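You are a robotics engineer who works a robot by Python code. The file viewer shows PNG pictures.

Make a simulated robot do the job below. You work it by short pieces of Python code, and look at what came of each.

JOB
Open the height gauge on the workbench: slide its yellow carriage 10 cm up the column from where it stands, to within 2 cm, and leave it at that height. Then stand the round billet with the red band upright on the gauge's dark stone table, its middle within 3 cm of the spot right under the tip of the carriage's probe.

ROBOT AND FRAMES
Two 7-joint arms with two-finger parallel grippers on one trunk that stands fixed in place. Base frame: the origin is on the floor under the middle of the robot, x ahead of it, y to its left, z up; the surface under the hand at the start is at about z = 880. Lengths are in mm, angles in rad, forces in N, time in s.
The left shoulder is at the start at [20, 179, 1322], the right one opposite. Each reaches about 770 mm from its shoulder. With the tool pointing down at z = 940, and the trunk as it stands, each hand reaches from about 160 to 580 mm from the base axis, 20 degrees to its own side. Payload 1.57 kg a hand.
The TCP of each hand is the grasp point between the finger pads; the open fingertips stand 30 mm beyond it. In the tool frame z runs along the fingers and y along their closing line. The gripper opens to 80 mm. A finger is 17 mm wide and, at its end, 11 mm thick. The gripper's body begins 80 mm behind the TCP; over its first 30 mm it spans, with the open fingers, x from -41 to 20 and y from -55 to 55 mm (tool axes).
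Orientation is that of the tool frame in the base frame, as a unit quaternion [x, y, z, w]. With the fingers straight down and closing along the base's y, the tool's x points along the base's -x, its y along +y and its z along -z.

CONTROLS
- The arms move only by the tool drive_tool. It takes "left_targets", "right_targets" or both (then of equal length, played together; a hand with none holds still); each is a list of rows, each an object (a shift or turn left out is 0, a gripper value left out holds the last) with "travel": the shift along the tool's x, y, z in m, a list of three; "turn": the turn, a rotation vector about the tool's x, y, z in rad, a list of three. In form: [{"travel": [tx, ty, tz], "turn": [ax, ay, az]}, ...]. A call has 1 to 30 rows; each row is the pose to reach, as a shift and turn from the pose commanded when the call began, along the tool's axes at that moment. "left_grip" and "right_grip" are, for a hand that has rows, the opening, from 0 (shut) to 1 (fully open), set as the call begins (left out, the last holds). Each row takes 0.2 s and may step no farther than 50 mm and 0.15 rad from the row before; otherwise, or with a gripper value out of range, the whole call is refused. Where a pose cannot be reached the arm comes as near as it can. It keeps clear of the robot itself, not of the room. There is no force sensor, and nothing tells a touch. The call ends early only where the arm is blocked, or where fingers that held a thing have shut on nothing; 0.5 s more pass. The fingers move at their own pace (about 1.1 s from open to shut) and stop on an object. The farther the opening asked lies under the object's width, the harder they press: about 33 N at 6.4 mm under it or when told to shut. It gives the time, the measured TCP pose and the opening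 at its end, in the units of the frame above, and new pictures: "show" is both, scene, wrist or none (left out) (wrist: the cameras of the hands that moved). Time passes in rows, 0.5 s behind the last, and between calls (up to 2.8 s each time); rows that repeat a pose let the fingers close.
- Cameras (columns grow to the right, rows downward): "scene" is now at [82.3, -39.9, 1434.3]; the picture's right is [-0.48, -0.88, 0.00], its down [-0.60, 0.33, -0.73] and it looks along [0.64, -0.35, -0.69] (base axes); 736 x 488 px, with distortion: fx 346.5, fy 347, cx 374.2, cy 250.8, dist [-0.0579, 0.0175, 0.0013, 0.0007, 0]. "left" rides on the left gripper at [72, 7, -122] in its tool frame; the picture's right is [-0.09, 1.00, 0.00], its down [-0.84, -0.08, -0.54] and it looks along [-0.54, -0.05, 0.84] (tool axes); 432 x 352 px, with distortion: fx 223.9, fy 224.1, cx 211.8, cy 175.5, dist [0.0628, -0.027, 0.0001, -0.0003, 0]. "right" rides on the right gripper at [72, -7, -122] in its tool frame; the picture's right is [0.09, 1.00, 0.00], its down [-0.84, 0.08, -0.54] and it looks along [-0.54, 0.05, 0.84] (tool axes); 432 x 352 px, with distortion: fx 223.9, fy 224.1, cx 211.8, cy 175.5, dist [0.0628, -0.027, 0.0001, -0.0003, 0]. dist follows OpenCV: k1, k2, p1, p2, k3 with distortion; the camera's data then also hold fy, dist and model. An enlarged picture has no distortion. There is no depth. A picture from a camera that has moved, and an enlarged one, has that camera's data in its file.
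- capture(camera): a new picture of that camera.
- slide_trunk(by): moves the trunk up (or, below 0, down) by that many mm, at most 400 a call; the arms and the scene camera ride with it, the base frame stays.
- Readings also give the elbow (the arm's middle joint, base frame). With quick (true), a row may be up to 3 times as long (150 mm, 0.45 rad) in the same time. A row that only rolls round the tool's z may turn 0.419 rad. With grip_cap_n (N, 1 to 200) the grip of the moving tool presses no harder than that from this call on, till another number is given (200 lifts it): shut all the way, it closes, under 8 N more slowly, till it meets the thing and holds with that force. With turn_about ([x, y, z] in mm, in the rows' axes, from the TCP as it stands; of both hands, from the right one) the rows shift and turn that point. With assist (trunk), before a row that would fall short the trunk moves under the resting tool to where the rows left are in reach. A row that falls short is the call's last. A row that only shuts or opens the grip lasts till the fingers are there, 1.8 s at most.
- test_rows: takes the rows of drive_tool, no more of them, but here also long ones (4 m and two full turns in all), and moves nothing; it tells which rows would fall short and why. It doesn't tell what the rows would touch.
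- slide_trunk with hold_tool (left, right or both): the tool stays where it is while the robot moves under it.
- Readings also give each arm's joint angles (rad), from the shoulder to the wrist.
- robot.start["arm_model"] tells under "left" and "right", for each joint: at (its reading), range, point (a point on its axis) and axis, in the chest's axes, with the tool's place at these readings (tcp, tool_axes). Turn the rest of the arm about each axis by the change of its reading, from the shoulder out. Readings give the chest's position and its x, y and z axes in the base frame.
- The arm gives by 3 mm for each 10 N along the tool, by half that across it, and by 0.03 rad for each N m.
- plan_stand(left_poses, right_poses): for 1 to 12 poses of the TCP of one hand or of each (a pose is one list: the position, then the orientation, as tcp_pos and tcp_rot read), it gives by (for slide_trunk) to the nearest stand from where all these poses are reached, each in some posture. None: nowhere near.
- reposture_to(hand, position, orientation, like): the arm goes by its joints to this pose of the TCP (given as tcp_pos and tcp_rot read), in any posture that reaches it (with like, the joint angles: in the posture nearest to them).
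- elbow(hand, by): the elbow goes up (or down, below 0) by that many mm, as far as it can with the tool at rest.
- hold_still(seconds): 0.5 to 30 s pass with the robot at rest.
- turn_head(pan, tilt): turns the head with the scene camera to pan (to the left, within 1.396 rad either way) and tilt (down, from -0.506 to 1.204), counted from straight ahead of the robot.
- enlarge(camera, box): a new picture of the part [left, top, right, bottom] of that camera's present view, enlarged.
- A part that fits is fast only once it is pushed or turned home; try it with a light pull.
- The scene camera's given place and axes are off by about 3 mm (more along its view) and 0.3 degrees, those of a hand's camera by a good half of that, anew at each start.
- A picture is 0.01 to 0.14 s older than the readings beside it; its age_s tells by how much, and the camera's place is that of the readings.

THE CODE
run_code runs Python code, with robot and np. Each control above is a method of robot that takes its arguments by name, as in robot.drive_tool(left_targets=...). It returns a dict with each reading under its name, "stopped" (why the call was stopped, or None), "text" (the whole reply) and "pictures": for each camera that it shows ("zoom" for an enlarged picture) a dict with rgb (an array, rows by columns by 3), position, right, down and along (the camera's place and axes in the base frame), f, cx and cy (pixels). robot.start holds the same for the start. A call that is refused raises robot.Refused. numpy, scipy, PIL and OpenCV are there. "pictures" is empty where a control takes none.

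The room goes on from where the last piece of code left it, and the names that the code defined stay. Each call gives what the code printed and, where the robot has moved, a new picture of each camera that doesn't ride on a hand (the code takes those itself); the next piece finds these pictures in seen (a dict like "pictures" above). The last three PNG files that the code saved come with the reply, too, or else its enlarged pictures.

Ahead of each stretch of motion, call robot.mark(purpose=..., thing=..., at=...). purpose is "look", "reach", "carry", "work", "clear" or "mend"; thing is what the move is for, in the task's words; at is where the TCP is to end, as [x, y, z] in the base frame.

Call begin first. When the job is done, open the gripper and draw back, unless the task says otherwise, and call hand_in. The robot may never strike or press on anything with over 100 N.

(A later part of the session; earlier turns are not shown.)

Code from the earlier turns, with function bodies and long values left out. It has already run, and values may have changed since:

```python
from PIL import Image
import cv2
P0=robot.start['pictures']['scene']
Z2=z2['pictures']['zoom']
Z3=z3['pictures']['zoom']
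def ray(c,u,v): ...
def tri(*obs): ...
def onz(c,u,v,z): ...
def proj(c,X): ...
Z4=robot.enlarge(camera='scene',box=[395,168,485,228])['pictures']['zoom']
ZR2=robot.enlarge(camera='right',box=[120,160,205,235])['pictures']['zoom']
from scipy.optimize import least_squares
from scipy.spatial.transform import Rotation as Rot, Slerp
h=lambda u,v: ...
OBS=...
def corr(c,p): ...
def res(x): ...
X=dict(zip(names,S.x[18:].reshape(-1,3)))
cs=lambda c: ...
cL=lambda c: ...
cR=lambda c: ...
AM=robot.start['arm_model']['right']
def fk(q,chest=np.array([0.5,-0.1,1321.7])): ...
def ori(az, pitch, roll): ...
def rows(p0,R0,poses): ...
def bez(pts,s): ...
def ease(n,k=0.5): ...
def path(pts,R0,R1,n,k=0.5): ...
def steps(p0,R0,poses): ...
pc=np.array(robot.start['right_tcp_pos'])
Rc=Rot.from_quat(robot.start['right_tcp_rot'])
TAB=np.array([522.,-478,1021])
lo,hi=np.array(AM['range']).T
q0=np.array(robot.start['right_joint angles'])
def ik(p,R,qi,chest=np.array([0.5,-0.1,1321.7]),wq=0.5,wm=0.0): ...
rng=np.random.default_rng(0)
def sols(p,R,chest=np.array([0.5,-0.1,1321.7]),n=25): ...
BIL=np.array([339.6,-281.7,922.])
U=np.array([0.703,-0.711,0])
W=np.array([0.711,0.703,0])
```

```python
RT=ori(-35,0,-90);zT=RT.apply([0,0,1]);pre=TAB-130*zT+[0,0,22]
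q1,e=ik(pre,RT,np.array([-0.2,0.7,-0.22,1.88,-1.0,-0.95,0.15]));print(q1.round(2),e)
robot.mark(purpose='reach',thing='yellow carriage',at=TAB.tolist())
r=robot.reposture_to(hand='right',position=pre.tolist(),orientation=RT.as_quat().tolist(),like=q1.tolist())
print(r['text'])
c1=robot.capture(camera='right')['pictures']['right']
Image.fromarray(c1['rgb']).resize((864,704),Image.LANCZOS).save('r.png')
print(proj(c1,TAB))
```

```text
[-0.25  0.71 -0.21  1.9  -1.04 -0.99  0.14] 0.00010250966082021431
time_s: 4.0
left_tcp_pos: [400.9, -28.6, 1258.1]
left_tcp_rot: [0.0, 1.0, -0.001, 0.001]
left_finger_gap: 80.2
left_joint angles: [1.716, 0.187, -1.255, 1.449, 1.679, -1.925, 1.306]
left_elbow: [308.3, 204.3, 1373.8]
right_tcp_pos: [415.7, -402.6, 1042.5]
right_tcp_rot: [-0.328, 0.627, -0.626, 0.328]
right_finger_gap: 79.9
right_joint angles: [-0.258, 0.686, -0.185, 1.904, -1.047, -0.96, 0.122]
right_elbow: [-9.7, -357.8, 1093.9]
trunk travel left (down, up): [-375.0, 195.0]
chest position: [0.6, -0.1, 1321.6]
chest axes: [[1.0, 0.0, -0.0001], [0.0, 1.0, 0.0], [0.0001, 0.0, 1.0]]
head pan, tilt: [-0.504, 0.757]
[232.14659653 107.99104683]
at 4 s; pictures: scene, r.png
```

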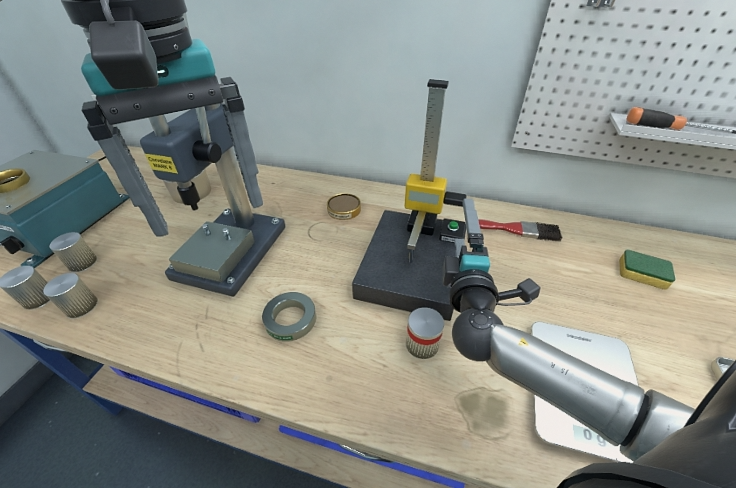

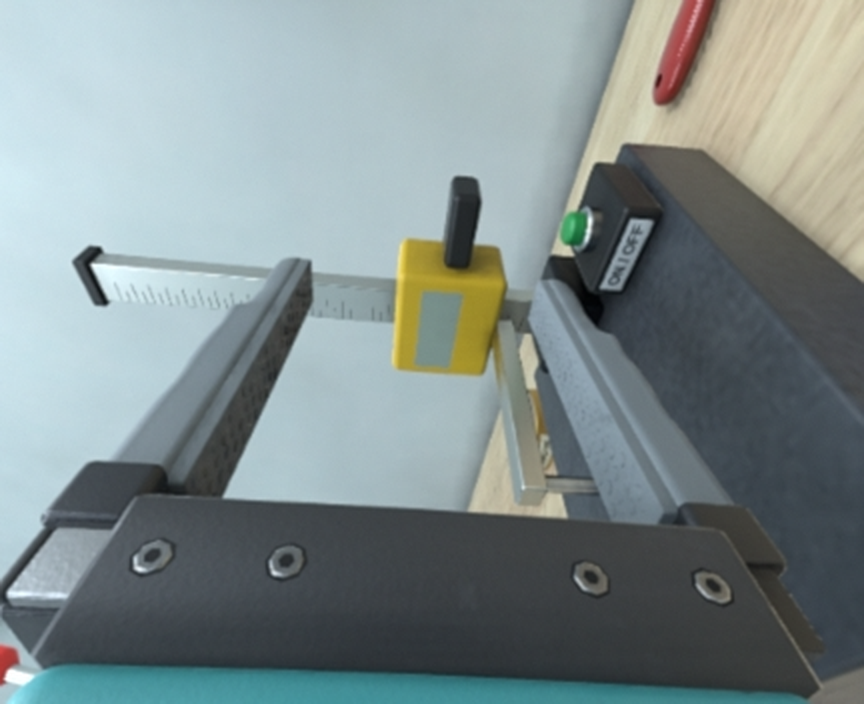

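```python
Z6=robot.enlarge(camera='right',box=[185,80,315,195])['pictures']['zoom']
Image.fromarray(Z6['rgb']).resize((864,698),Image.LANCZOS).save('r.png')
for n in ('dTL','dTR','dBR','dBL','green'): print(n,proj(cR(Z6),X[n])*2+.5)
print(proj(cR(Z6),TAB)*2+.5)
```

```text
dTL [159.58572176 630.49291669]
dTR [191.33881109 398.74011174]
dBR [314.8755458  409.99452076]
dBL [275.36921794 633.87545169]
green [627.74169973 220.7715498 ]
[319.12868399 168.91063058]
at 4 s; pictures: r.png
```

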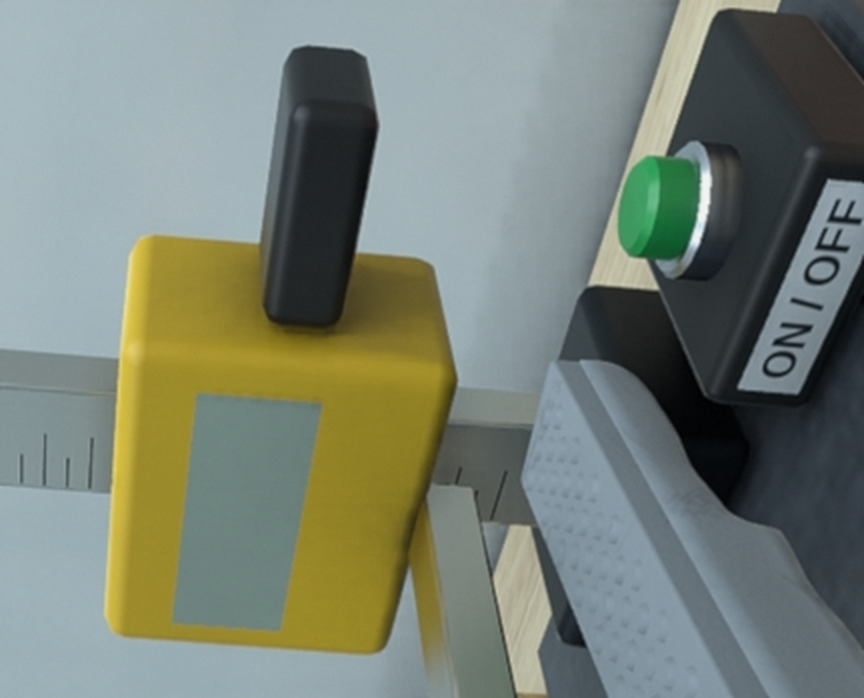

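```python
OBS['dTL'].append(('r',Z6,*h(172,623)));OBS['dTR'].append(('r',Z6,*h(196,393)));OBS['dBR'].append(('r',Z6,*h(323,403)));OBS['dBL'].append(('r',Z6,*h(282,631)))
OBS['green'].append(('r',Z6,*h(636,206)))
OBS['aR'].append(('r',c1,*h(524,490)));OBS['aL'].append(('r',c1,*h(515,503)))
OBS['tabEF']=[('s',Z4,567,291),('r',Z6,*h(335,110))]
OBS['tabRF']=[('s',Z4,396,268),('r',Z6,*h(303,323)),('r',ZR2,*h(258,343))]
names=list(OBS);X0=np.array([tri(*[o[1:] for o in OBS[n]])[0] for n in names])
S=least_squares(res,np.r_[np.zeros(18),X0.ravel()],loss='soft_l1')
C=S.x[:18].reshape(3,6);X=dict(zip(names,S.x[18:].reshape(-1,3)))
print(C.round(4),S.cost)
for n in names: print(n,X[n].round(1),round(X[n]@U,1),round(X[n]@W,1))
G=(X['tabEF']*.55+X['tabRF']*.45)+12*U;print(G)
pc=pre.copy();Rc=RT
ps=path([pc,G-95*zT,G-60*zT,G],Rc,RT,9,k=0.8)
print([p.round() for p,_ in ps])
print(robot.test_rows(right_targets=rows(pc,Rc,ps+[(G+[0,0,50],RT),(G+[0,0,102],RT)]))['text'])
```

```text
[[ 0.6744 -0.6413  0.7029 -0.0012 -0.0049  0.0006]
 [-0.1549  0.3299  0.4783 -0.0024  0.0012  0.0005]
 [-0.0805 -0.0988 -0.7904 -0.0031 -0.0016 -0.0018]] 22.640396637219165
bil [ 340.7 -282.8  949.5] 440.6 43.5
FR [ 357.1 -356.8  930.3] 504.7 3.0
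FL [ 497.3 -219.8  927.3] 505.8 199.1
FLb [ 494.3 -217.6  884.7] 502.3 198.5
FRb [ 356.5 -357.9  883.7] 505.1 1.9
BL [ 672.3 -394.   927.6] 752.7 201.1
aL [ 482.2 -333.7  992.3] 576.2 108.3
aR [ 471.5 -343.   991.9] 575.4 94.1
green [ 511.3 -473.2  966.4] 695.9 30.8
dTL [ 574.7 -393.7 1041.1] 683.9 131.8
dBL [ 576.3 -394.  1016.6] 685.2 132.8
dBR [ 533.2 -437.4 1016.7] 685.8 71.6
dTR [ 531.7 -437.  1041. ] 684.4 70.8
tabEF [ 501.7 -481.7 1022.4] 695.1 18.1
tabRF [ 531.9 -452.2 1021.8] 695.4 60.3
[ 523.69685325 -476.92270438 1022.11658872]
[array([ 420., -406., 1040.]), array([ 429., -412., 1035.]), array([ 441., -420., 1030.]), array([ 455., -429., 1026.]), array([ 471., -440., 1024.]), array([ 487., -452., 1023.]), array([ 503., -463., 1022.]), array([ 517., -472., 1022.]), array([ 524., -477., 1022.])]
every row is in reach
at 4 s; pictures: scene
```

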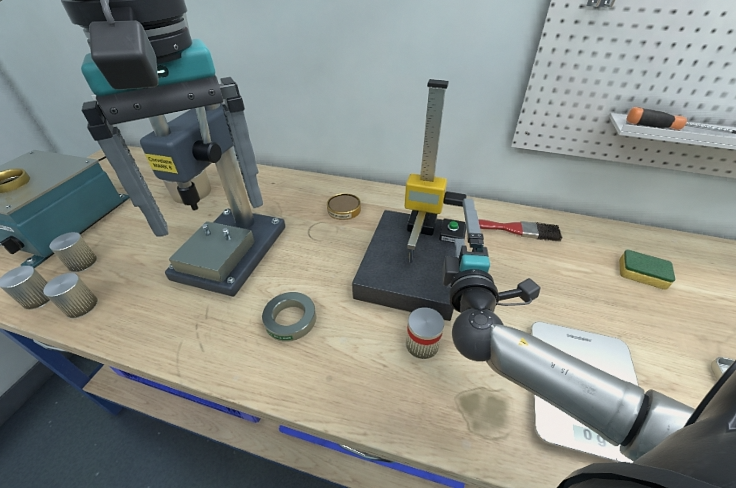

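```python
def drive(ps,**kw):
    global pc,Rc
    r=robot.drive_tool(right_targets=rows(pc,Rc,ps),**kw)
    if r['stopped'] is None: pc,Rc=np.array(ps[-1][0],float),ps[-1][1]
    print('stopped',r['stopped'],'t',r['time_s'],r['right_tcp_pos'],r['right_tcp_rot'],'gap',r['right_finger_gap'],r['right_joint angles'],r['right_elbow'],r['chest position'])
    return r
def wrist(r):
    c=r['pictures']['right'];Image.fromarray(c['rgb']).resize((864,704),Image.LANCZOS).save('r.png');return c
robot.mark(purpose='reach',thing='yellow carriage',at=G.tolist())
r=drive(ps,right_grip=0.5,show='wrist');c2=wrist(r)
Z7=robot.enlarge(camera='scene',box=[370,160,530,280])['pictures']['zoom'];Image.fromarray(Z7['rgb']).save('a.png')
```

```text
stopped None t 6.3 [522.0, -475.8, 1023.0] [-0.328, 0.627, -0.626, 0.328] gap 39.9 [0.18, 0.642, -0.251, 1.306, -1.131, -0.663, 0.298] [89.2, -348.4, 1091.1] [0.5, -0.1, 1321.6]
at 6 s; pictures: scene, r.png, a.png
```

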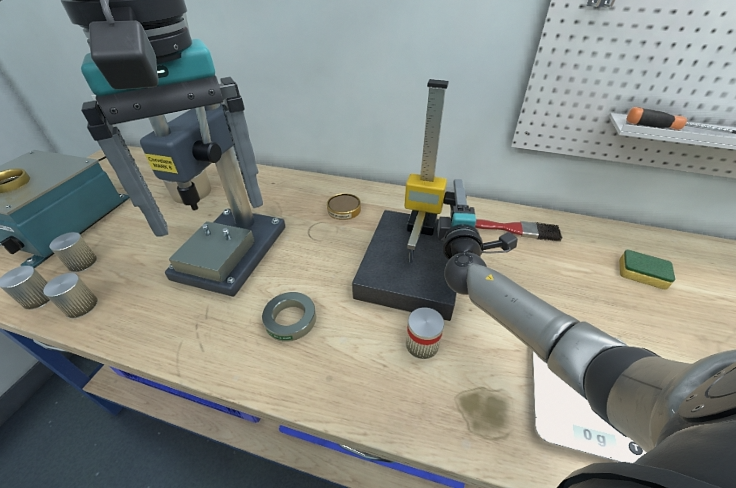

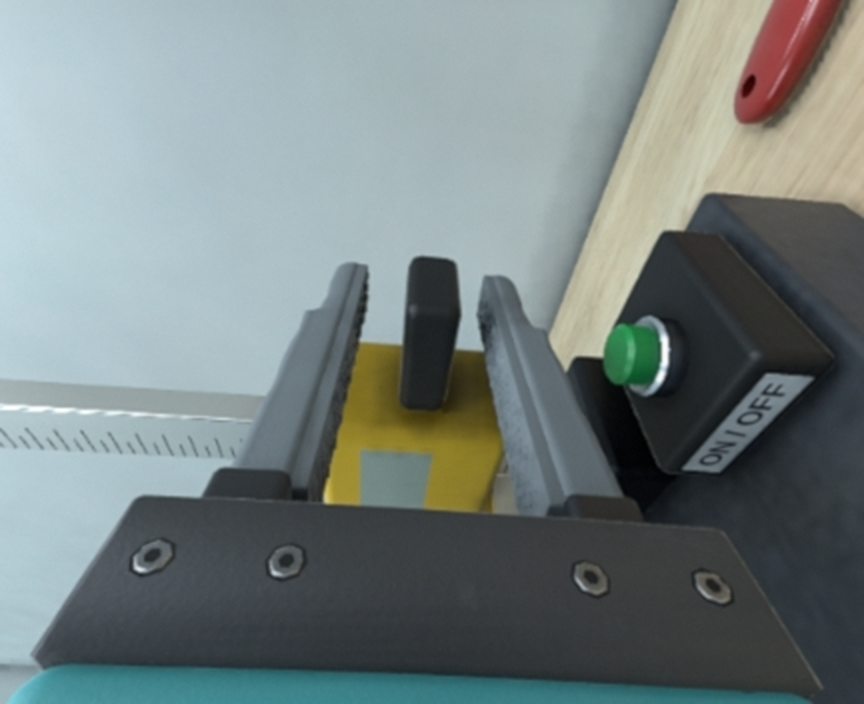

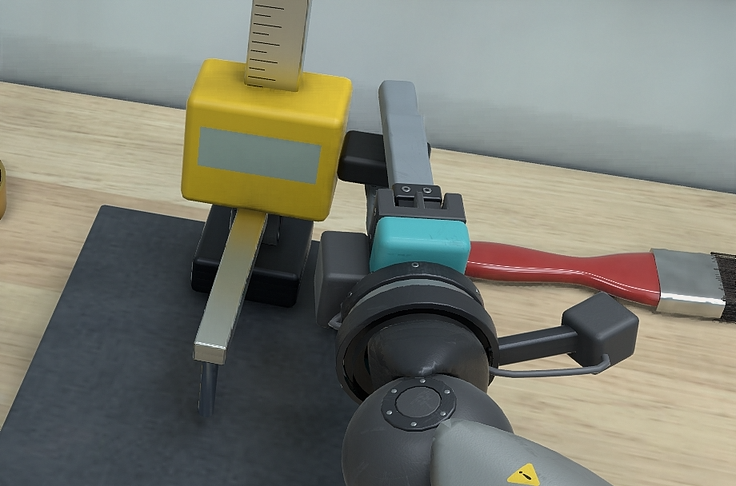

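```python
G2=G+[0,0,-1.0];TOP=G2+[0,0,101]
robot.mark(purpose='work',thing='yellow carriage',at=TOP.tolist())
r=drive([(G,RT)],right_grip=0.0)
zs=r['right_tcp_pos'][2]
if r['stopped'] is None and 9<r['right_finger_gap']<20:
    r=drive(path([G,TOP],RT,RT,12,k=0.7),show='wrist');c3=wrist(r)
Z8=robot.enlarge(camera='scene',box=[350,65,510,225])['pictures']['zoom'];Image.fromarray(Z8['rgb']).save('a.png')
```

```text
stopped None t 7.5 [522.9, -475.4, 1022.1] [-0.327, 0.628, -0.627, 0.326] gap 15.9 [0.182, 0.637, -0.251, 1.302, -1.131, -0.668, 0.295] [89.7, -345.8, 1093.4] [0.9, -0.4, 1321.6]
stopped None t 10.3 [523.1, -476.9, 1121.8] [-0.327, 0.628, -0.627, 0.325] gap 15.9 [0.176, 0.817, -0.216, 1.637, -0.674, -0.812, -0.087] [80.9, -387.3, 1126.5] [0.4, -0.1, 1321.5]
at 10 s; pictures: scene, r.png, a.png
```

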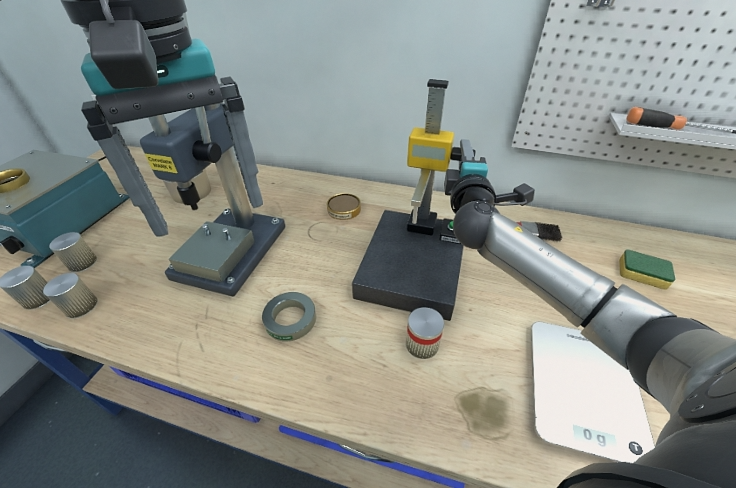

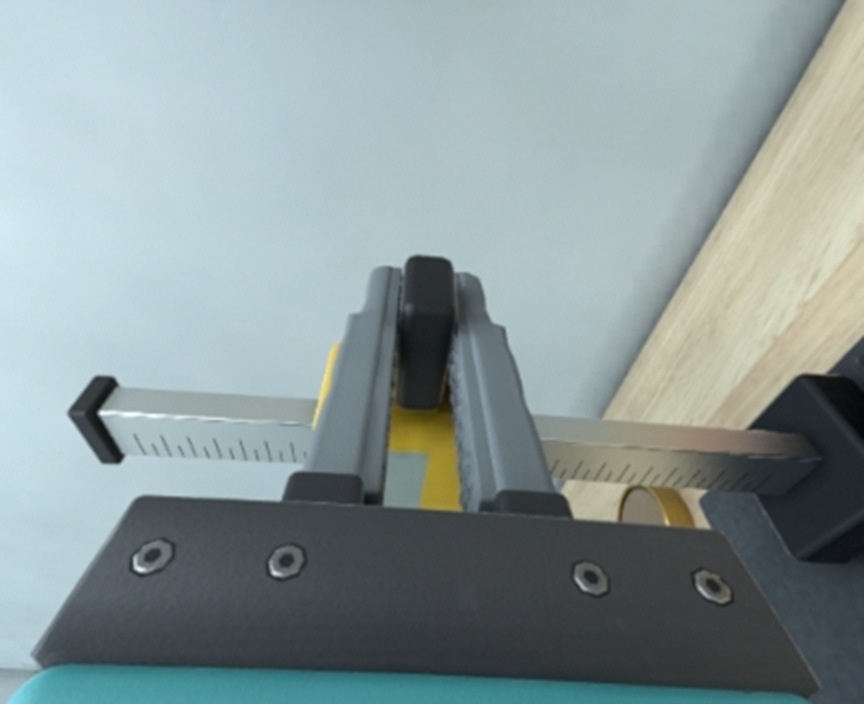

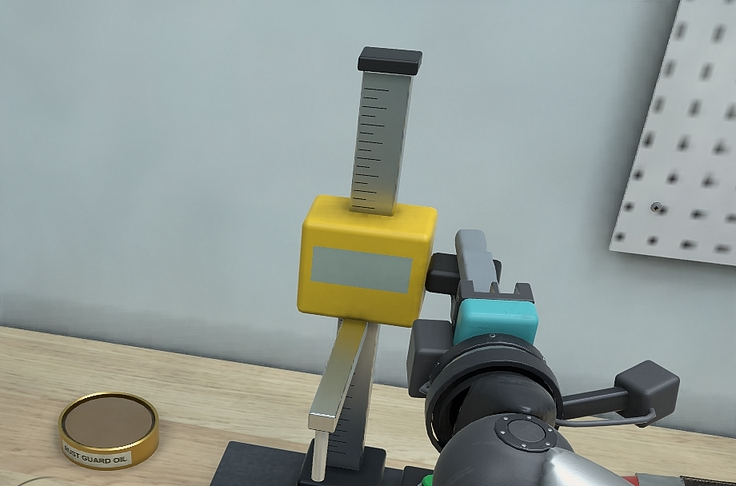

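```python
def rise(c,pts):
    f=lambda d:np.concatenate([proj(cs(c),X[n]+[0,0,d[0]])-p for n,p in pts.items()])
    return least_squares(f,[50.]).x[0]
print('rise',rise(Z8,{'dTL':(313,247),'dTR':(413,258),'dBR':(408,293),'dBL':(311,281)})-rise(Z3,{'dTL':(302,383),'dTR':(393,397),'dBR':(389,426),'dBL':(300,411)}))
def box(xr,yr,zr,d=6):
    g=[np.linspace(a,b,max(2,int((b-a)/d)+1)) for a,b in (xr,yr,zr)]
    return np.stack(np.meshgrid(*g),-1).reshape(-1,3)
def hand(gap):
    g=gap/2
    return np.vstack([box((-9,9),(g,g+12),(-10,30)),box((-9,9),(-g-12,-g),(-10,30)),box((-10,10),(g,g+17),(-80,-10)),box((-10,10),(-g-17,-g),(-80,-10)),box((-41,20),(-58,58),(-115,-78)),box((-42,42),(-42,42),(-245,-115),10),box((50,105),(-27,13),(-165,-110))])
OB={'arm':((575,690),(93,109),(1078,1093)),'probe':((577,588),(96,106),(1035,1080)),'carr':((683,733),(60,143),(1090,1157)),'table':((503,755),(0,202),(880,930)),'bench':((240,950),(-900,900),(800,884)),'scale':((310,545),(-330,-140),(880,910))}
def clear(ps,gap,extra=None):
    H=hand(gap) if extra is None else np.vstack([hand(gap),extra]);out={}
    for p,R in ps:
        Q=R.apply(H)+p;L=np.c_[Q@U,Q@W,Q[:,2]]
        for n,b in OB.items():
            b=np.array(b);d=np.linalg.norm(np.maximum(np.maximum(b[:,0]-L,L-b[:,1]),0),axis=1).min();out[n]=min(out.get(n,1e9),round(d))
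        d=np.hypot(np.maximum(np.linalg.norm(Q[:,:2]-BIL[:2],axis=1)-30,0),np.maximum(Q[:,2]-950,0)).min();out['billet']=min(out.get('billet',1e9),round(d))
    return out
BIL=np.array([340.5,-282.6,924.]);RB=ori(-30,42,0);zB=RB.apply([0,0,1]);hB=np.array([np.cos(np.radians(-30)),np.sin(np.radians(-30)),0])
preB=BIL-35*hB+[0,0,75]
sl=Slerp([0,1],Rot.concatenate([RT,RB]));n=24
def sm(t,k=0.5): t=np.clip(t,0,1);return (1-k)*t+k*(3*t*t-2*t**3)
psB=[(bez([TOP,TOP-150*zT,preB+[0,0,110]+10*hB-25*W,preB],sm(i/n,0.5)),sl(sm((i-6)/(n-6),0.7))) for i in range(1,n+1)]
print(steps(pc,Rc,psB),clear(psB,80))
print([ (round(p@U),round(p@W),round(p[2])) for p,_ in psB])
PL=np.array([481.6,-343.5,970.])
tail=[(BIL,RB),(BIL+[0,0,65],RB),(PL+[0,0,18],RB),(PL,RB)]
print(clear(tail[:1],80),clear(tail[1:],80))
print(robot.test_rows(right_targets=rows(pc,Rc,psB+tail))['text'])
```

```text
rise 100.39716993067378
(np.float64(19.71383425253263), 0.12497242143115475) {'arm': 31, 'probe': 38, 'carr': 12, 'table': 79, 'bench': 88, 'scale': 143, 'billet': 26}
[(697, 35, 1122), (685, 33, 1122), (670, 31, 1122), (654, 29, 1121), (637, 26, 1121), (619, 24, 1120), (600, 22, 1118), (581, 20, 1116), (561, 19, 1114), (542, 18, 1111), (523, 17, 1107), (505, 17, 1102), (488, 17, 1096), (473, 18, 1089), (459, 19, 1082), (447, 20, 1073), (437, 21, 1064), (428, 23, 1055), (421, 25, 1045), (416, 27, 1035), (412, 29, 1025), (409, 31, 1015), (407, 33, 1007), (407, 34, 999)]
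{'arm': 188, 'probe': 173, 'carr': 276, 'table': 22, 'bench': 13, 'scale': 118, 'billet': 10} {'arm': 22, 'probe': 24, 'carr': 118, 'table': 13, 'bench': 59, 'scale': 139, 'billet': 16}
right hand would fall short: row 17, 18, 19, 20, 21 (row 17: joint 4 at its end (1 is at the shoulder); short by 7.0 mm and 0.07 rad; another posture of the arm reaches the last pose; with assist the robot looks for a place from which the rows are in reach)
at 10 s; pictures: scene
```

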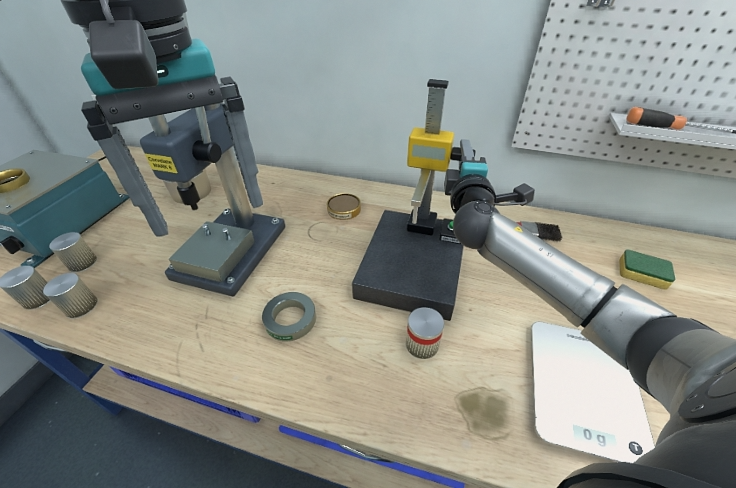

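```python
preB=BIL-14*hB+[0,0,64];n=20
psB=[(bez([TOP,TOP-140*zT,preB+[0,0,55]+25*U-5*W,preB],sm(i/n,0.5)),sl(sm((i-4)/(n-4),0.6))) for i in range(1,n+1)]
OB['tab']=((694,721),(17,61),(1114,1130))
print(steps(pc,Rc,psB),clear(psB,80),clear(psB[:6],36))
print([ (round(p@U),round(p@W),round(p[2])) for p,_ in psB])
print(robot.test_rows(right_targets=rows(pc,Rc,psB+tail))['text'])
q=np.array(r['right_joint angles'])
for p,R in psB[1::2]:
    q,e=ik(p,R,q,wq=2);print(q.round(2),round(e,1),fk(q)[2][3].round())
```

```text
(np.float64(22.13584059463194), 0.1353317770572777) {'arm': 32, 'probe': 38, 'carr': 12, 'table': 56, 'bench': 77, 'scale': 134, 'tab': 30, 'billet': 15} {'arm': 32, 'probe': 38, 'carr': 11, 'table': 122, 'bench': 168, 'scale': 185, 'tab': 8, 'billet': 109}
[(695, 35, 1122), (681, 33, 1121), (664, 31, 1120), (646, 29, 1117), (626, 27, 1113), (606, 26, 1108), (585, 26, 1102), (564, 26, 1094), (544, 26, 1085), (525, 27, 1076), (507, 28, 1065), (490, 30, 1055), (476, 32, 1044), (463, 33, 1034), (453, 35, 1024), (444, 36, 1014), (438, 38, 1006), (433, 39, 999), (429, 39, 993), (427, 40, 988)]
every row is in reach
[ 0.08  0.83 -0.19  1.75 -0.69 -0.87 -0.08] 0.0 [  64. -390. 1124.]
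[-0.03  0.82 -0.17  1.88 -0.72 -0.95 -0.08] 0.0 [  42. -390. 1119.]
[-0.12  0.76 -0.14  2.03 -0.72 -1.07 -0.06] 0.0 [  23. -377. 1106.]
[-0.18  0.65 -0.14  2.16 -0.71 -1.19 -0.02] 0.0 [   7. -353. 1086.]
[-0.22  0.52 -0.14  2.25 -0.7  -1.28  0.06] 0.0 [  -7. -320. 1067.]
[-0.26  0.39 -0.14  2.32 -0.67 -1.34  0.17] 0.0 [ -21. -286. 1052.]
[-0.3   0.28 -0.11  2.36 -0.61 -1.36  0.29] 0.0 [ -35. -255. 1045.]
[-0.33  0.19 -0.07  2.38 -0.51 -1.34  0.41] 0.0 [ -47. -232. 1042.]
[-0.37  0.13 -0.01  2.39 -0.41 -1.31  0.5 ] 0.0 [ -57. -218. 1042.]
[-0.39  0.1   0.03  2.39 -0.33 -1.28  0.55] 0.0 [ -63. -210. 1043.]
at 10 s; pictures: scene
```

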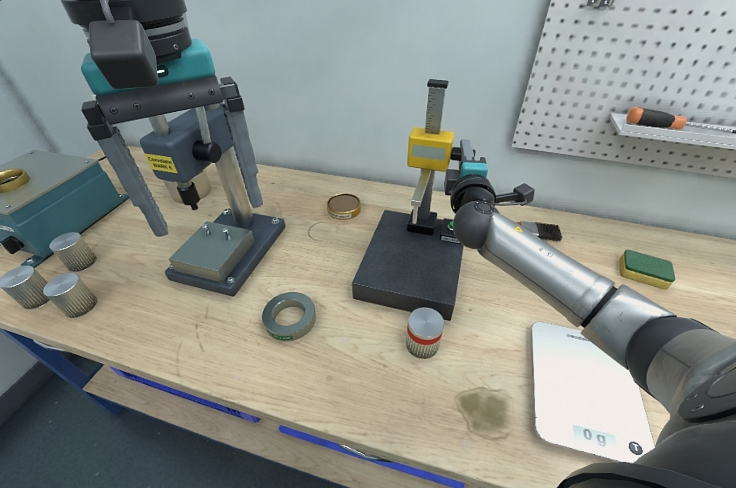

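```python
robot.mark(purpose='clear',thing='yellow carriage',at=TOP.tolist())
r=drive([(TOP,RT)],right_grip=0.45)
if r['stopped'] is None and r['right_finger_gap']>28:
    robot.mark(purpose='reach',thing='round billet with the red band',at=BIL.tolist())
    r=drive(psB,right_grip=1.0,show='wrist');c4=wrist(r)
    im=np.array(Image.open('r.png'))
    for z in (949.5,883):
        for a in np.linspace(0,2*np.pi,36,endpoint=False):
            p=proj(cR(c4),[BIL[0]+30*np.cos(a),BIL[1]+30*np.sin(a),z])*2+.5;cv2.circle(im,tuple(int(round(v)) for v in p),2,(0,255,0),-1)
    Image.fromarray(im).save('r.png')
Z9=robot.enlarge(camera='scene',box=[350,65,510,225])['pictures']['zoom'];Image.fromarray(Z9['rgb']).save('a.png')
```

```text
stopped None t 11.5 [524.4, -477.3, 1119.9] [-0.326, 0.628, -0.627, 0.326] gap 35.8 [0.18, 0.812, -0.216, 1.625, -0.686, -0.803, -0.08] [86.1, -385.6, 1127.1] [0.5, -0.1, 1321.5]
stopped None t 16.3 [328.0, -276.1, 986.2] [0.234, 0.883, -0.106, 0.394] gap 80.0 [-0.387, 0.101, 0.028, 2.382, -0.33, -1.274, 0.55] [-62.4, -209.3, 1043.3] [0.4, -0.1, 1321.7]
at 16 s; pictures: scene, r.png, a.png
```

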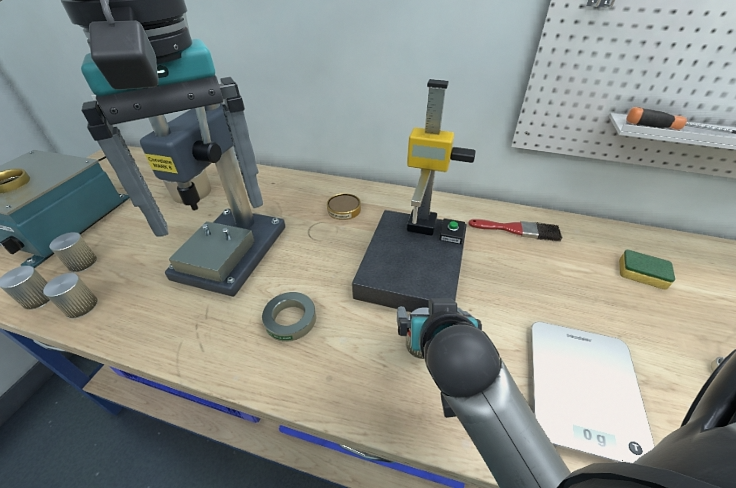

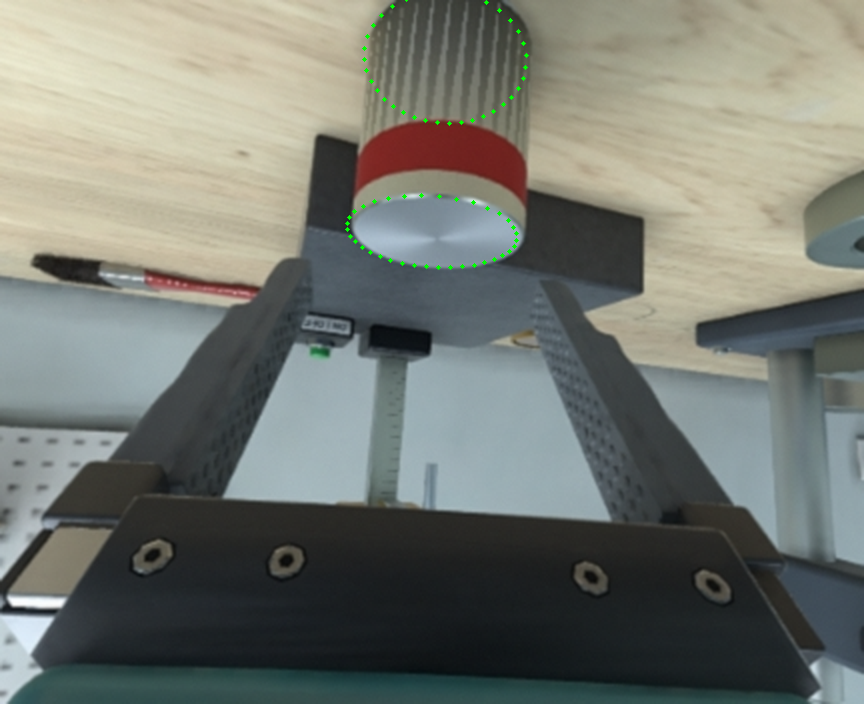

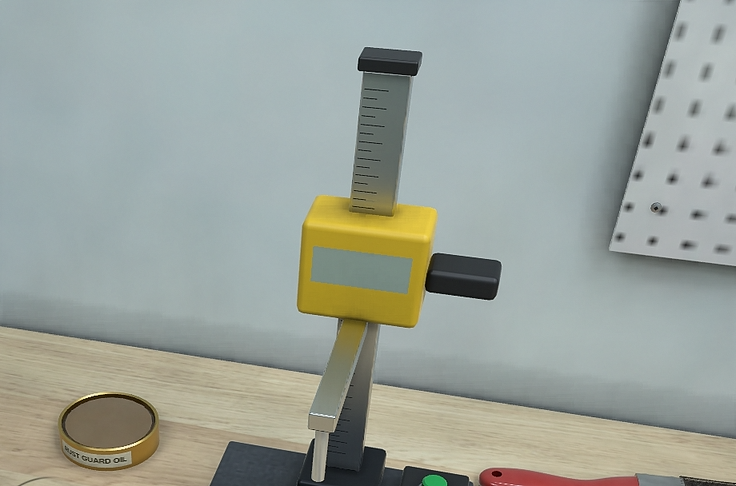

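```python
for nme,a,b in (('FRt',(503,222),(308,228)),('FRb',(490,284),(317,134)),('FLt',(94,133),(643,293)),('FLb',(97,195),(644,218)),('bil',(390,288),(438,238))):
    print(nme,tri((cs(Z2),*a),(cR(c4),*h(*b))))
print('tip',tri((cs(Z9),318,479),(cR(c4),*h(431,464))))
yB=RB.apply([0,1,0]);BG=BIL+1.5*yB+[0,0,0.5]
robot.mark(purpose='reach',thing='round billet with the red band',at=BG.tolist())
r=drive(path([pc,BG],RB,RB,6,k=0.8),show='wrist');c5=wrist(r);Image.open('r.png').save('b.png')
if r['stopped'] is None and np.linalg.norm(np.array(r['right_tcp_pos'])-BG)<4:
    r=drive([(BG,RB)],right_grip=0.0,show='wrist');c6=wrist(r);rG=r
```

```text
FRt (array([ 358.5, -358.8,  927.7]), [0.5, 0.5])
FRb (array([ 358.4, -360.1,  879. ]), [0.7, 0.7])
FLt (array([ 496.5, -218.5,  928.3]), [0.7, 0.7])
FLb (array([ 497.2, -218.3,  880.3]), [0.7, 0.7])
bil (array([ 342.1, -281.5,  949.3]), [0.8, 0.8])
tip (array([ 481.2, -343. , 1041.3]), [0.1, 0.1])
stopped None t 17.8 [341.0, -283.4, 923.5] [0.235, 0.883, -0.107, 0.392] gap 80.0 [-0.387, 0.089, 0.037, 2.142, -0.365, -1.044, 0.623] [-61.6, -206.4, 1042.0] [0.6, -0.1, 1321.7]
stopped None t 18.9 [341.1, -283.2, 923.9] [0.235, 0.882, -0.107, 0.394] gap 60.3 [-0.387, 0.087, 0.037, 2.143, -0.363, -1.044, 0.621] [-61.6, -206.4, 1042.0] [0.5, -0.1, 1321.7]
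at 19 s; pictures: scene, b.png, r.png
```

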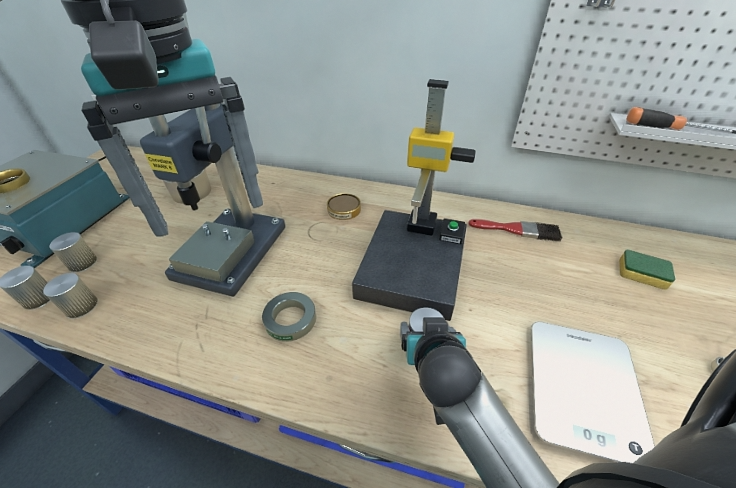

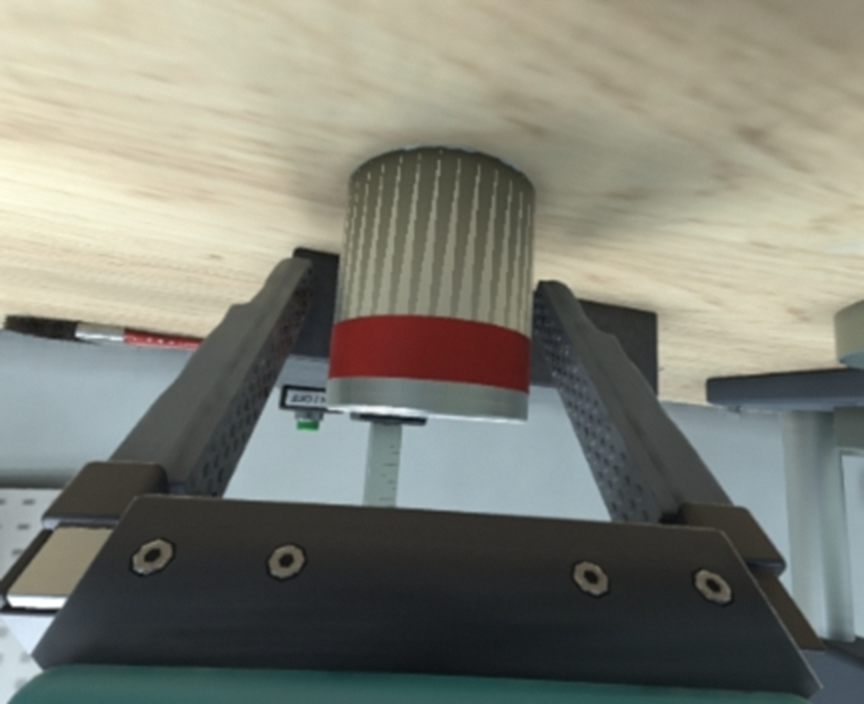

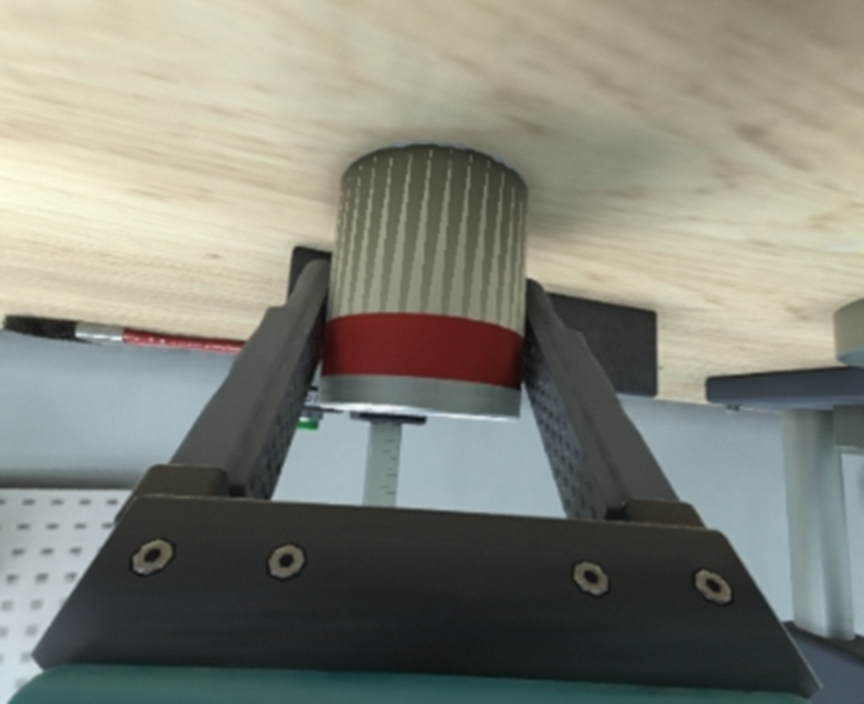

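```python
PL=np.array([481.3,-343.0,BG[2]+48.5]);dv=PL-BG;dv[2]=0;dv/=np.linalg.norm(dv)
UP=BG+[0,0,73]+20*dv
robot.mark(purpose='carry',thing='round billet with the red band',at=PL.tolist())
r=drive(path([BG,BG+[0,0,62],UP],RB,RB,7,k=0.7),show='wrist');c7=wrist(r)
print(tri((cR(c6),*h(657,311)),(cs(Z2),97,195)),tri((cR(c6),*h(657,397)),(cs(Z2),94,133)))
ZL3=robot.enlarge(camera='left',box=[0,20,160,190])['pictures']['zoom'];Image.fromarray(ZL3['rgb']).resize((864,698),Image.LANCZOS).save('l.png')
```

```text
stopped None t 20.6 [359.9, -290.0, 996.3] [0.234, 0.882, -0.106, 0.394] gap 60.3 [-0.257, 0.138, 0.058, 2.316, -0.265, -1.333, 0.518] [-26.4, -220.9, 1034.9] [0.9, -0.3, 1321.2]
(array([ 496.5, -218. ,  881.3]), [0.6, 0.6]) (array([ 495.7, -218.3,  929.4]), [0.6, 0.6])
at 21 s; pictures: scene, r.png, l.png
```

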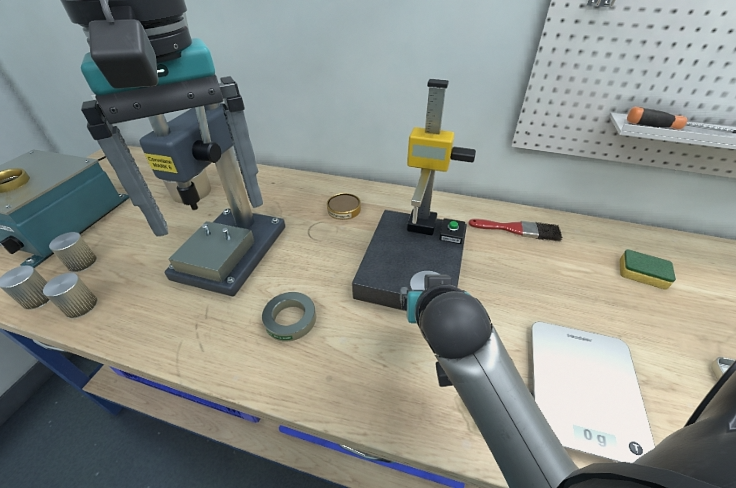

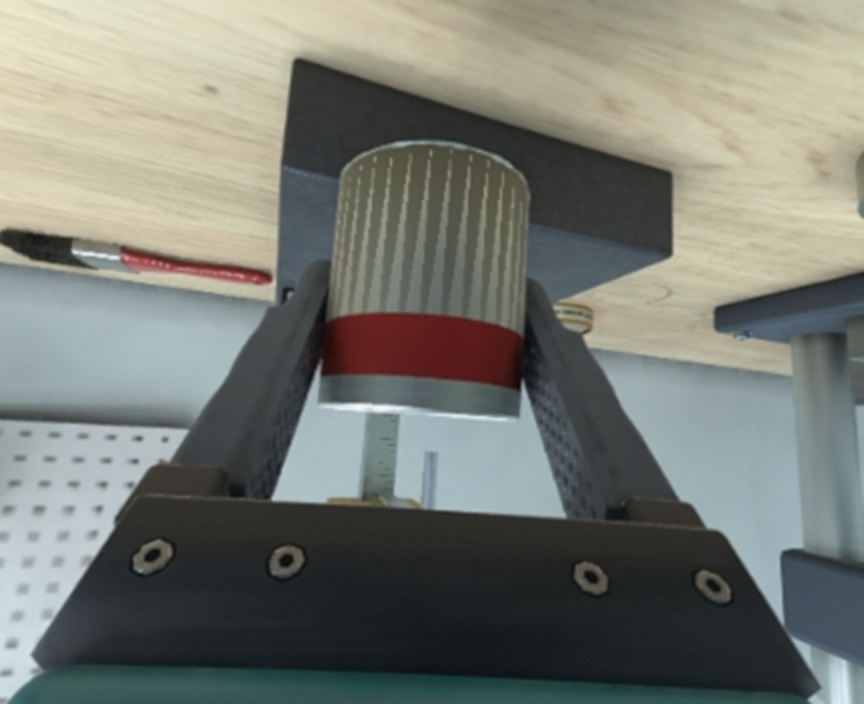

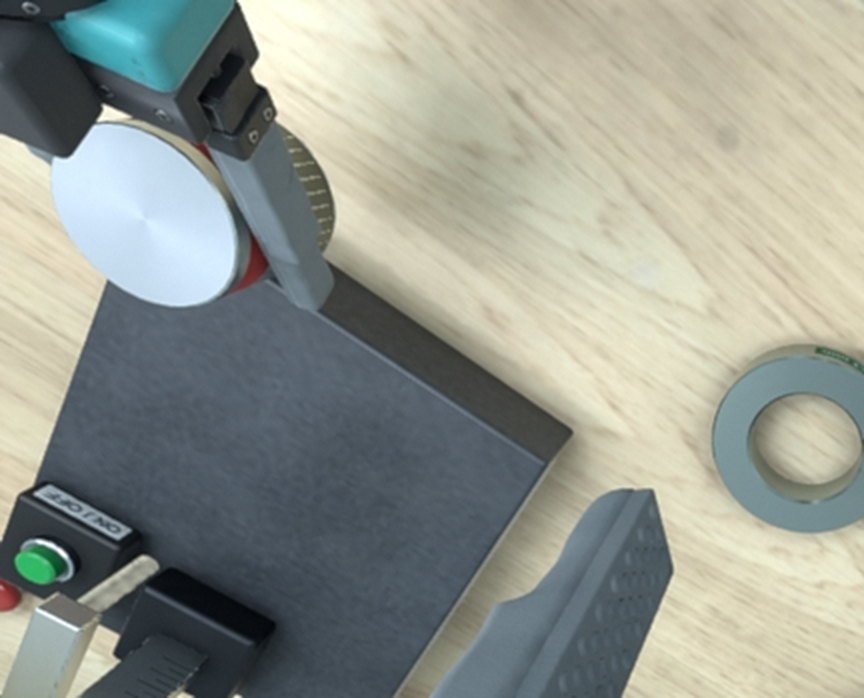

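```python
psP=path([UP,UP+70*dv+[0,0,-3],PL+[0,0,18],PL+[0,0,14],PL],RB,RB,14,k=0.6)
print([(round(p@U),round(p[2])) for p,_ in psP],clear(psP,61))
t=robot.test_rows(right_targets=rows(pc,Rc,psP))['text'];print(t)
if 'every row' in t:
    robot.mark(purpose='carry',thing='round billet with the red band',at=PL.tolist())
    r=drive(psP,show='wrist');c8=wrist(r)
ZL3=robot.enlarge(camera='left',box=[0,50,160,220])['pictures']['zoom'];Image.fromarray(ZL3['rgb']).resize((864,698),Image.LANCZOS).save('l.png')
```

```text
[(468, 997), (482, 996), (498, 996), (515, 995), (532, 993), (547, 992), (560, 990), (569, 988), (576, 986), (580, 983), (581, 980), (582, 978), (582, 975), (582, 973)] {'arm': 27, 'probe': 24, 'carr': 121, 'table': 16, 'bench': 62, 'scale': 154, 'tab': 137, 'billet': 19}
every row is in reach
stopped None t 23.6 [481.4, -344.3, 974.3] [0.235, 0.882, -0.106, 0.394] gap 60.3 [0.133, 0.236, 0.086, 1.789, -0.154, -1.183, 0.492] [84.5, -248.2, 1043.6] [-0.8, -0.6, 1320.8]
at 24 s; pictures: scene, r.png, l.png
```

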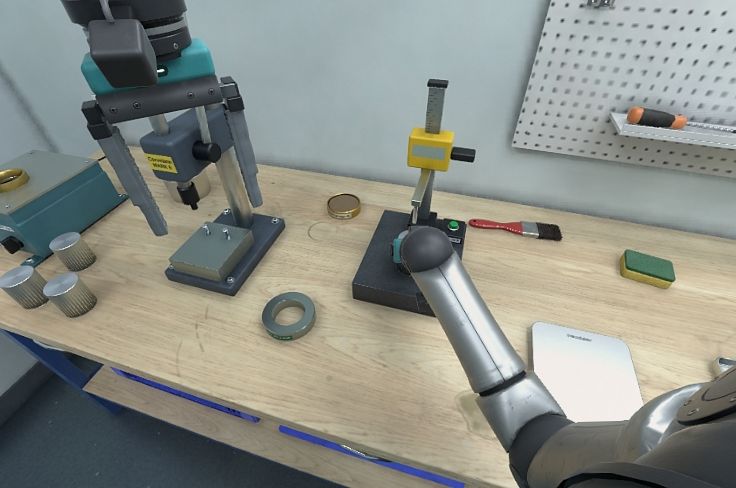

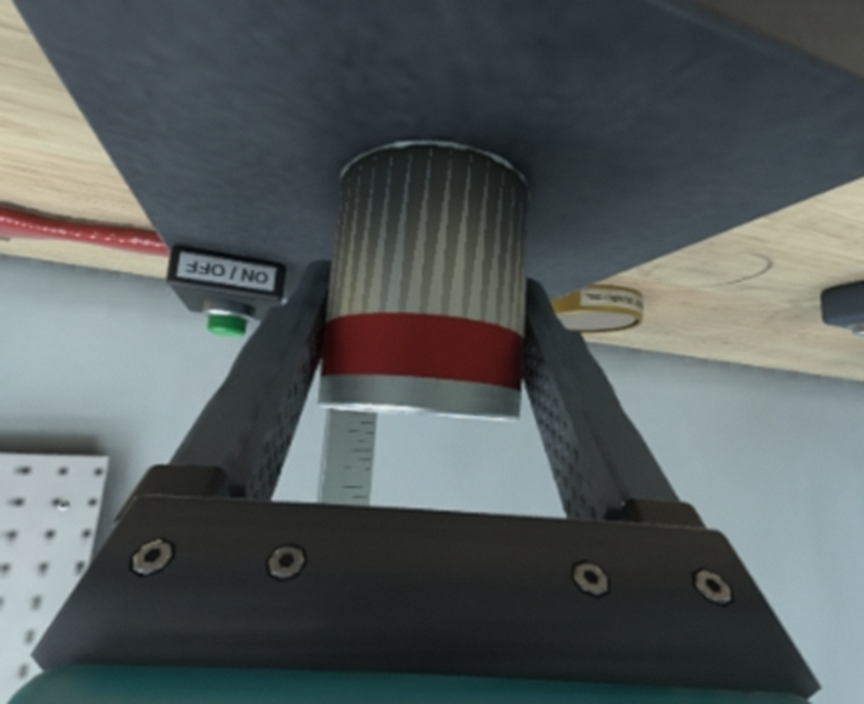

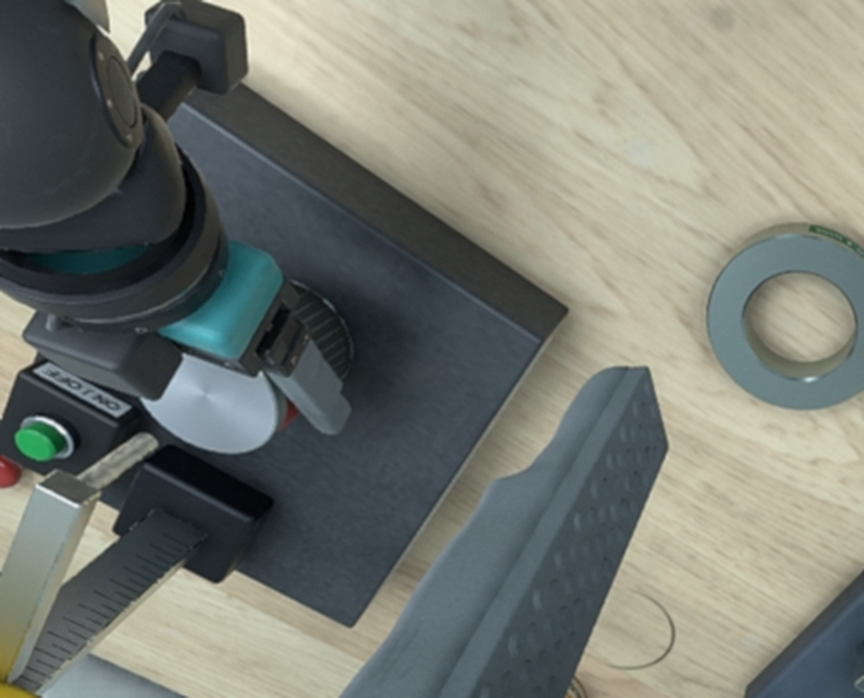

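```python
END=PL-135*hB+[0,0,75]-55*W
psE=path([PL,PL-90*hB+[0,0,52],PL-115*hB+[0,0,68],END],RB,RB,10,k=0.7)
BIL=np.array([481.4,-343.8,974.]);H=hand(80)
print(clear(psE,80),min(np.hypot(np.maximum(np.linalg.norm((R.apply(H)+p)[:,:2]-BIL[:2],axis=1)-30.5,0),np.maximum((R.apply(H)+p)[:,2]-1000,0)).min() for p,R in psE),steps(pc,Rc,psE))
t=robot.test_rows(right_targets=rows(pc,Rc,psE))['text'];print(t)
if 'every row' in t:
    robot.mark(purpose='clear',thing='round billet with the red band',at=END.tolist())
    r=drive([(PL,RB)],right_grip=1.0)
    if r['right_finger_gap']>76:
        r=drive(psE,show='wrist');c9=wrist(r)
Z10=robot.enlarge(camera='scene',box=[330,115,520,325])['pictures']['zoom'];Image.fromarray(Z10['rgb']).save('a.png')
ZL4=robot.enlarge(camera='left',box=[0,50,160,220])['pictures']['zoom'];Image.fromarray(ZL4['rgb']).resize((864,698),Image.LANCZOS).save('l.png')
```

```text
{'arm': 38, 'probe': 37, 'carr': 133, 'table': 24, 'bench': 70, 'scale': 153, 'tab': 147, 'billet': 10} 8.86367798472606 (np.float64(25.68621760397408), 0.0)
right hand would fall short: row 10 (row 10: joint 4 at its end (1 is at the shoulder); short by 7.0 mm and 0.0 rad; the last pose is in reach with the trunk moved by 50.0 mm; with assist the robot looks for a place from which the rows are in reach)
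at 24 s; pictures: scene, a.png, l.png
```

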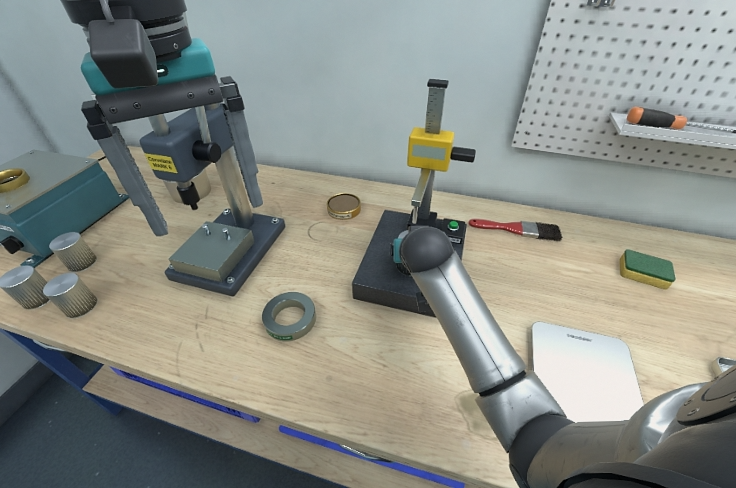

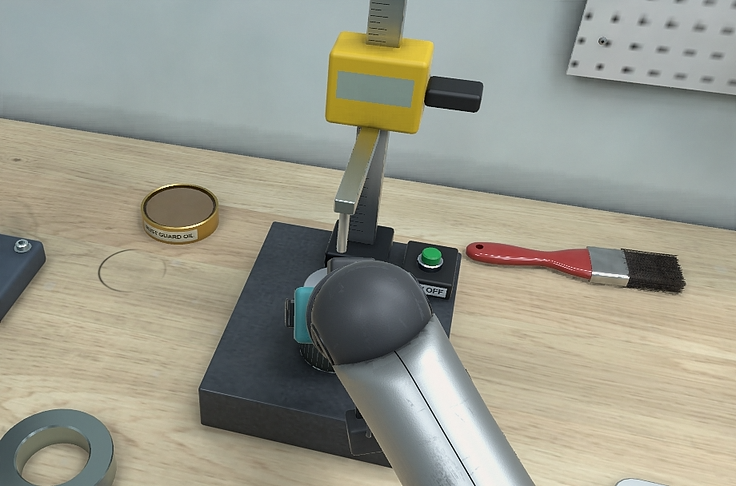

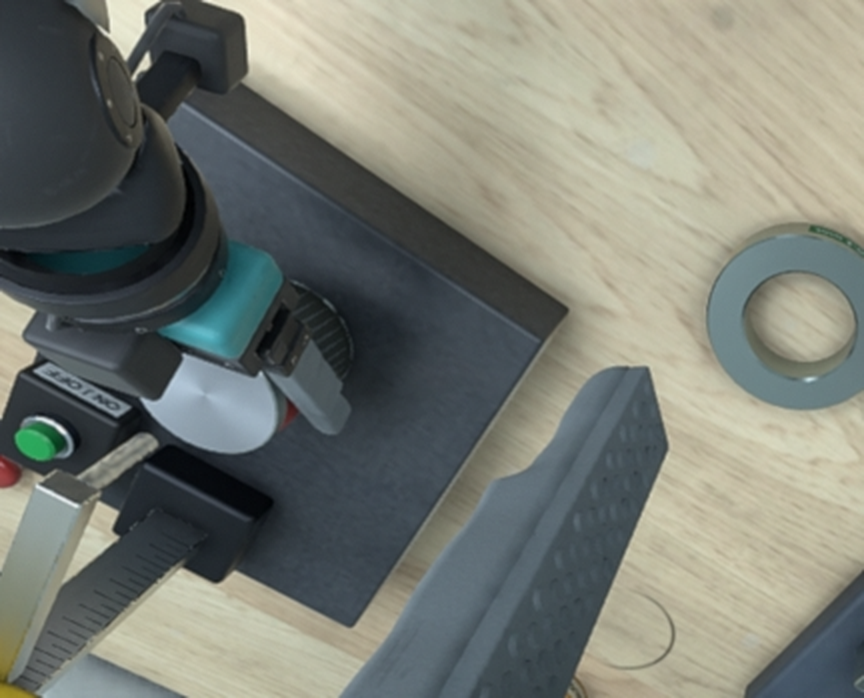

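```python
END=PL-130*hB+[0,0,42]-65*W
psE=path([PL,PL-95*hB+[0,0,30],PL-120*hB+[0,0,40],END],RB,RB,10,k=0.7)
print(clear(psE,80),min(np.hypot(np.maximum(np.linalg.norm((R.apply(H)+p)[:,:2]-BIL[:2],axis=1)-30.5,0),np.maximum((R.apply(H)+p)[:,2]-1000,0)).min() for p,R in psE),steps(pc,Rc,psE))
t=robot.test_rows(right_targets=rows(pc,Rc,psE))['text'];print(t)
if 'every row' in t:
    robot.mark(purpose='clear',thing='round billet with the red band',at=END.tolist())
    r=drive([(PL,RB)],right_grip=1.0)
    if r['right_finger_gap']>76:
        r=drive(psE,show='wrist');c9=wrist(r)
Z10=robot.enlarge(camera='scene',box=[330,115,520,325])['pictures']['zoom'];Image.fromarray(Z10['rgb']).save('a.png')
ZL4=robot.enlarge(camera='left',box=[0,50,160,220])['pictures']['zoom'];Image.fromarray(ZL4['rgb']).resize((864,698),Image.LANCZOS).save('l.png')
```

```text
{'arm': 40, 'probe': 38, 'carr': 134, 'table': 21, 'bench': 67, 'scale': 124, 'tab': 149, 'billet': 9} 8.865812391190822 (np.float64(24.404926604104276), 0.0)
every row is in reach
stopped None t 24.4 [481.6, -344.5, 974.2] [0.235, 0.882, -0.106, 0.394] gap 79.3 [0.133, 0.236, 0.086, 1.785, -0.154, -1.18, 0.494] [84.5, -248.2, 1043.6] [-1.1, -0.4, 1320.8]
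stopped None t 26.9 [321.6, -324.0, 1015.3] [0.234, 0.883, -0.105, 0.394] gap 79.3 [-0.391, 0.211, 0.208, 2.45, -0.106, -1.339, 0.494] [-63.2, -243.0, 1049.8] [-0.3, -0.0, 1321.0]
at 27 s; pictures: scene, r.png, a.png, l.png
```

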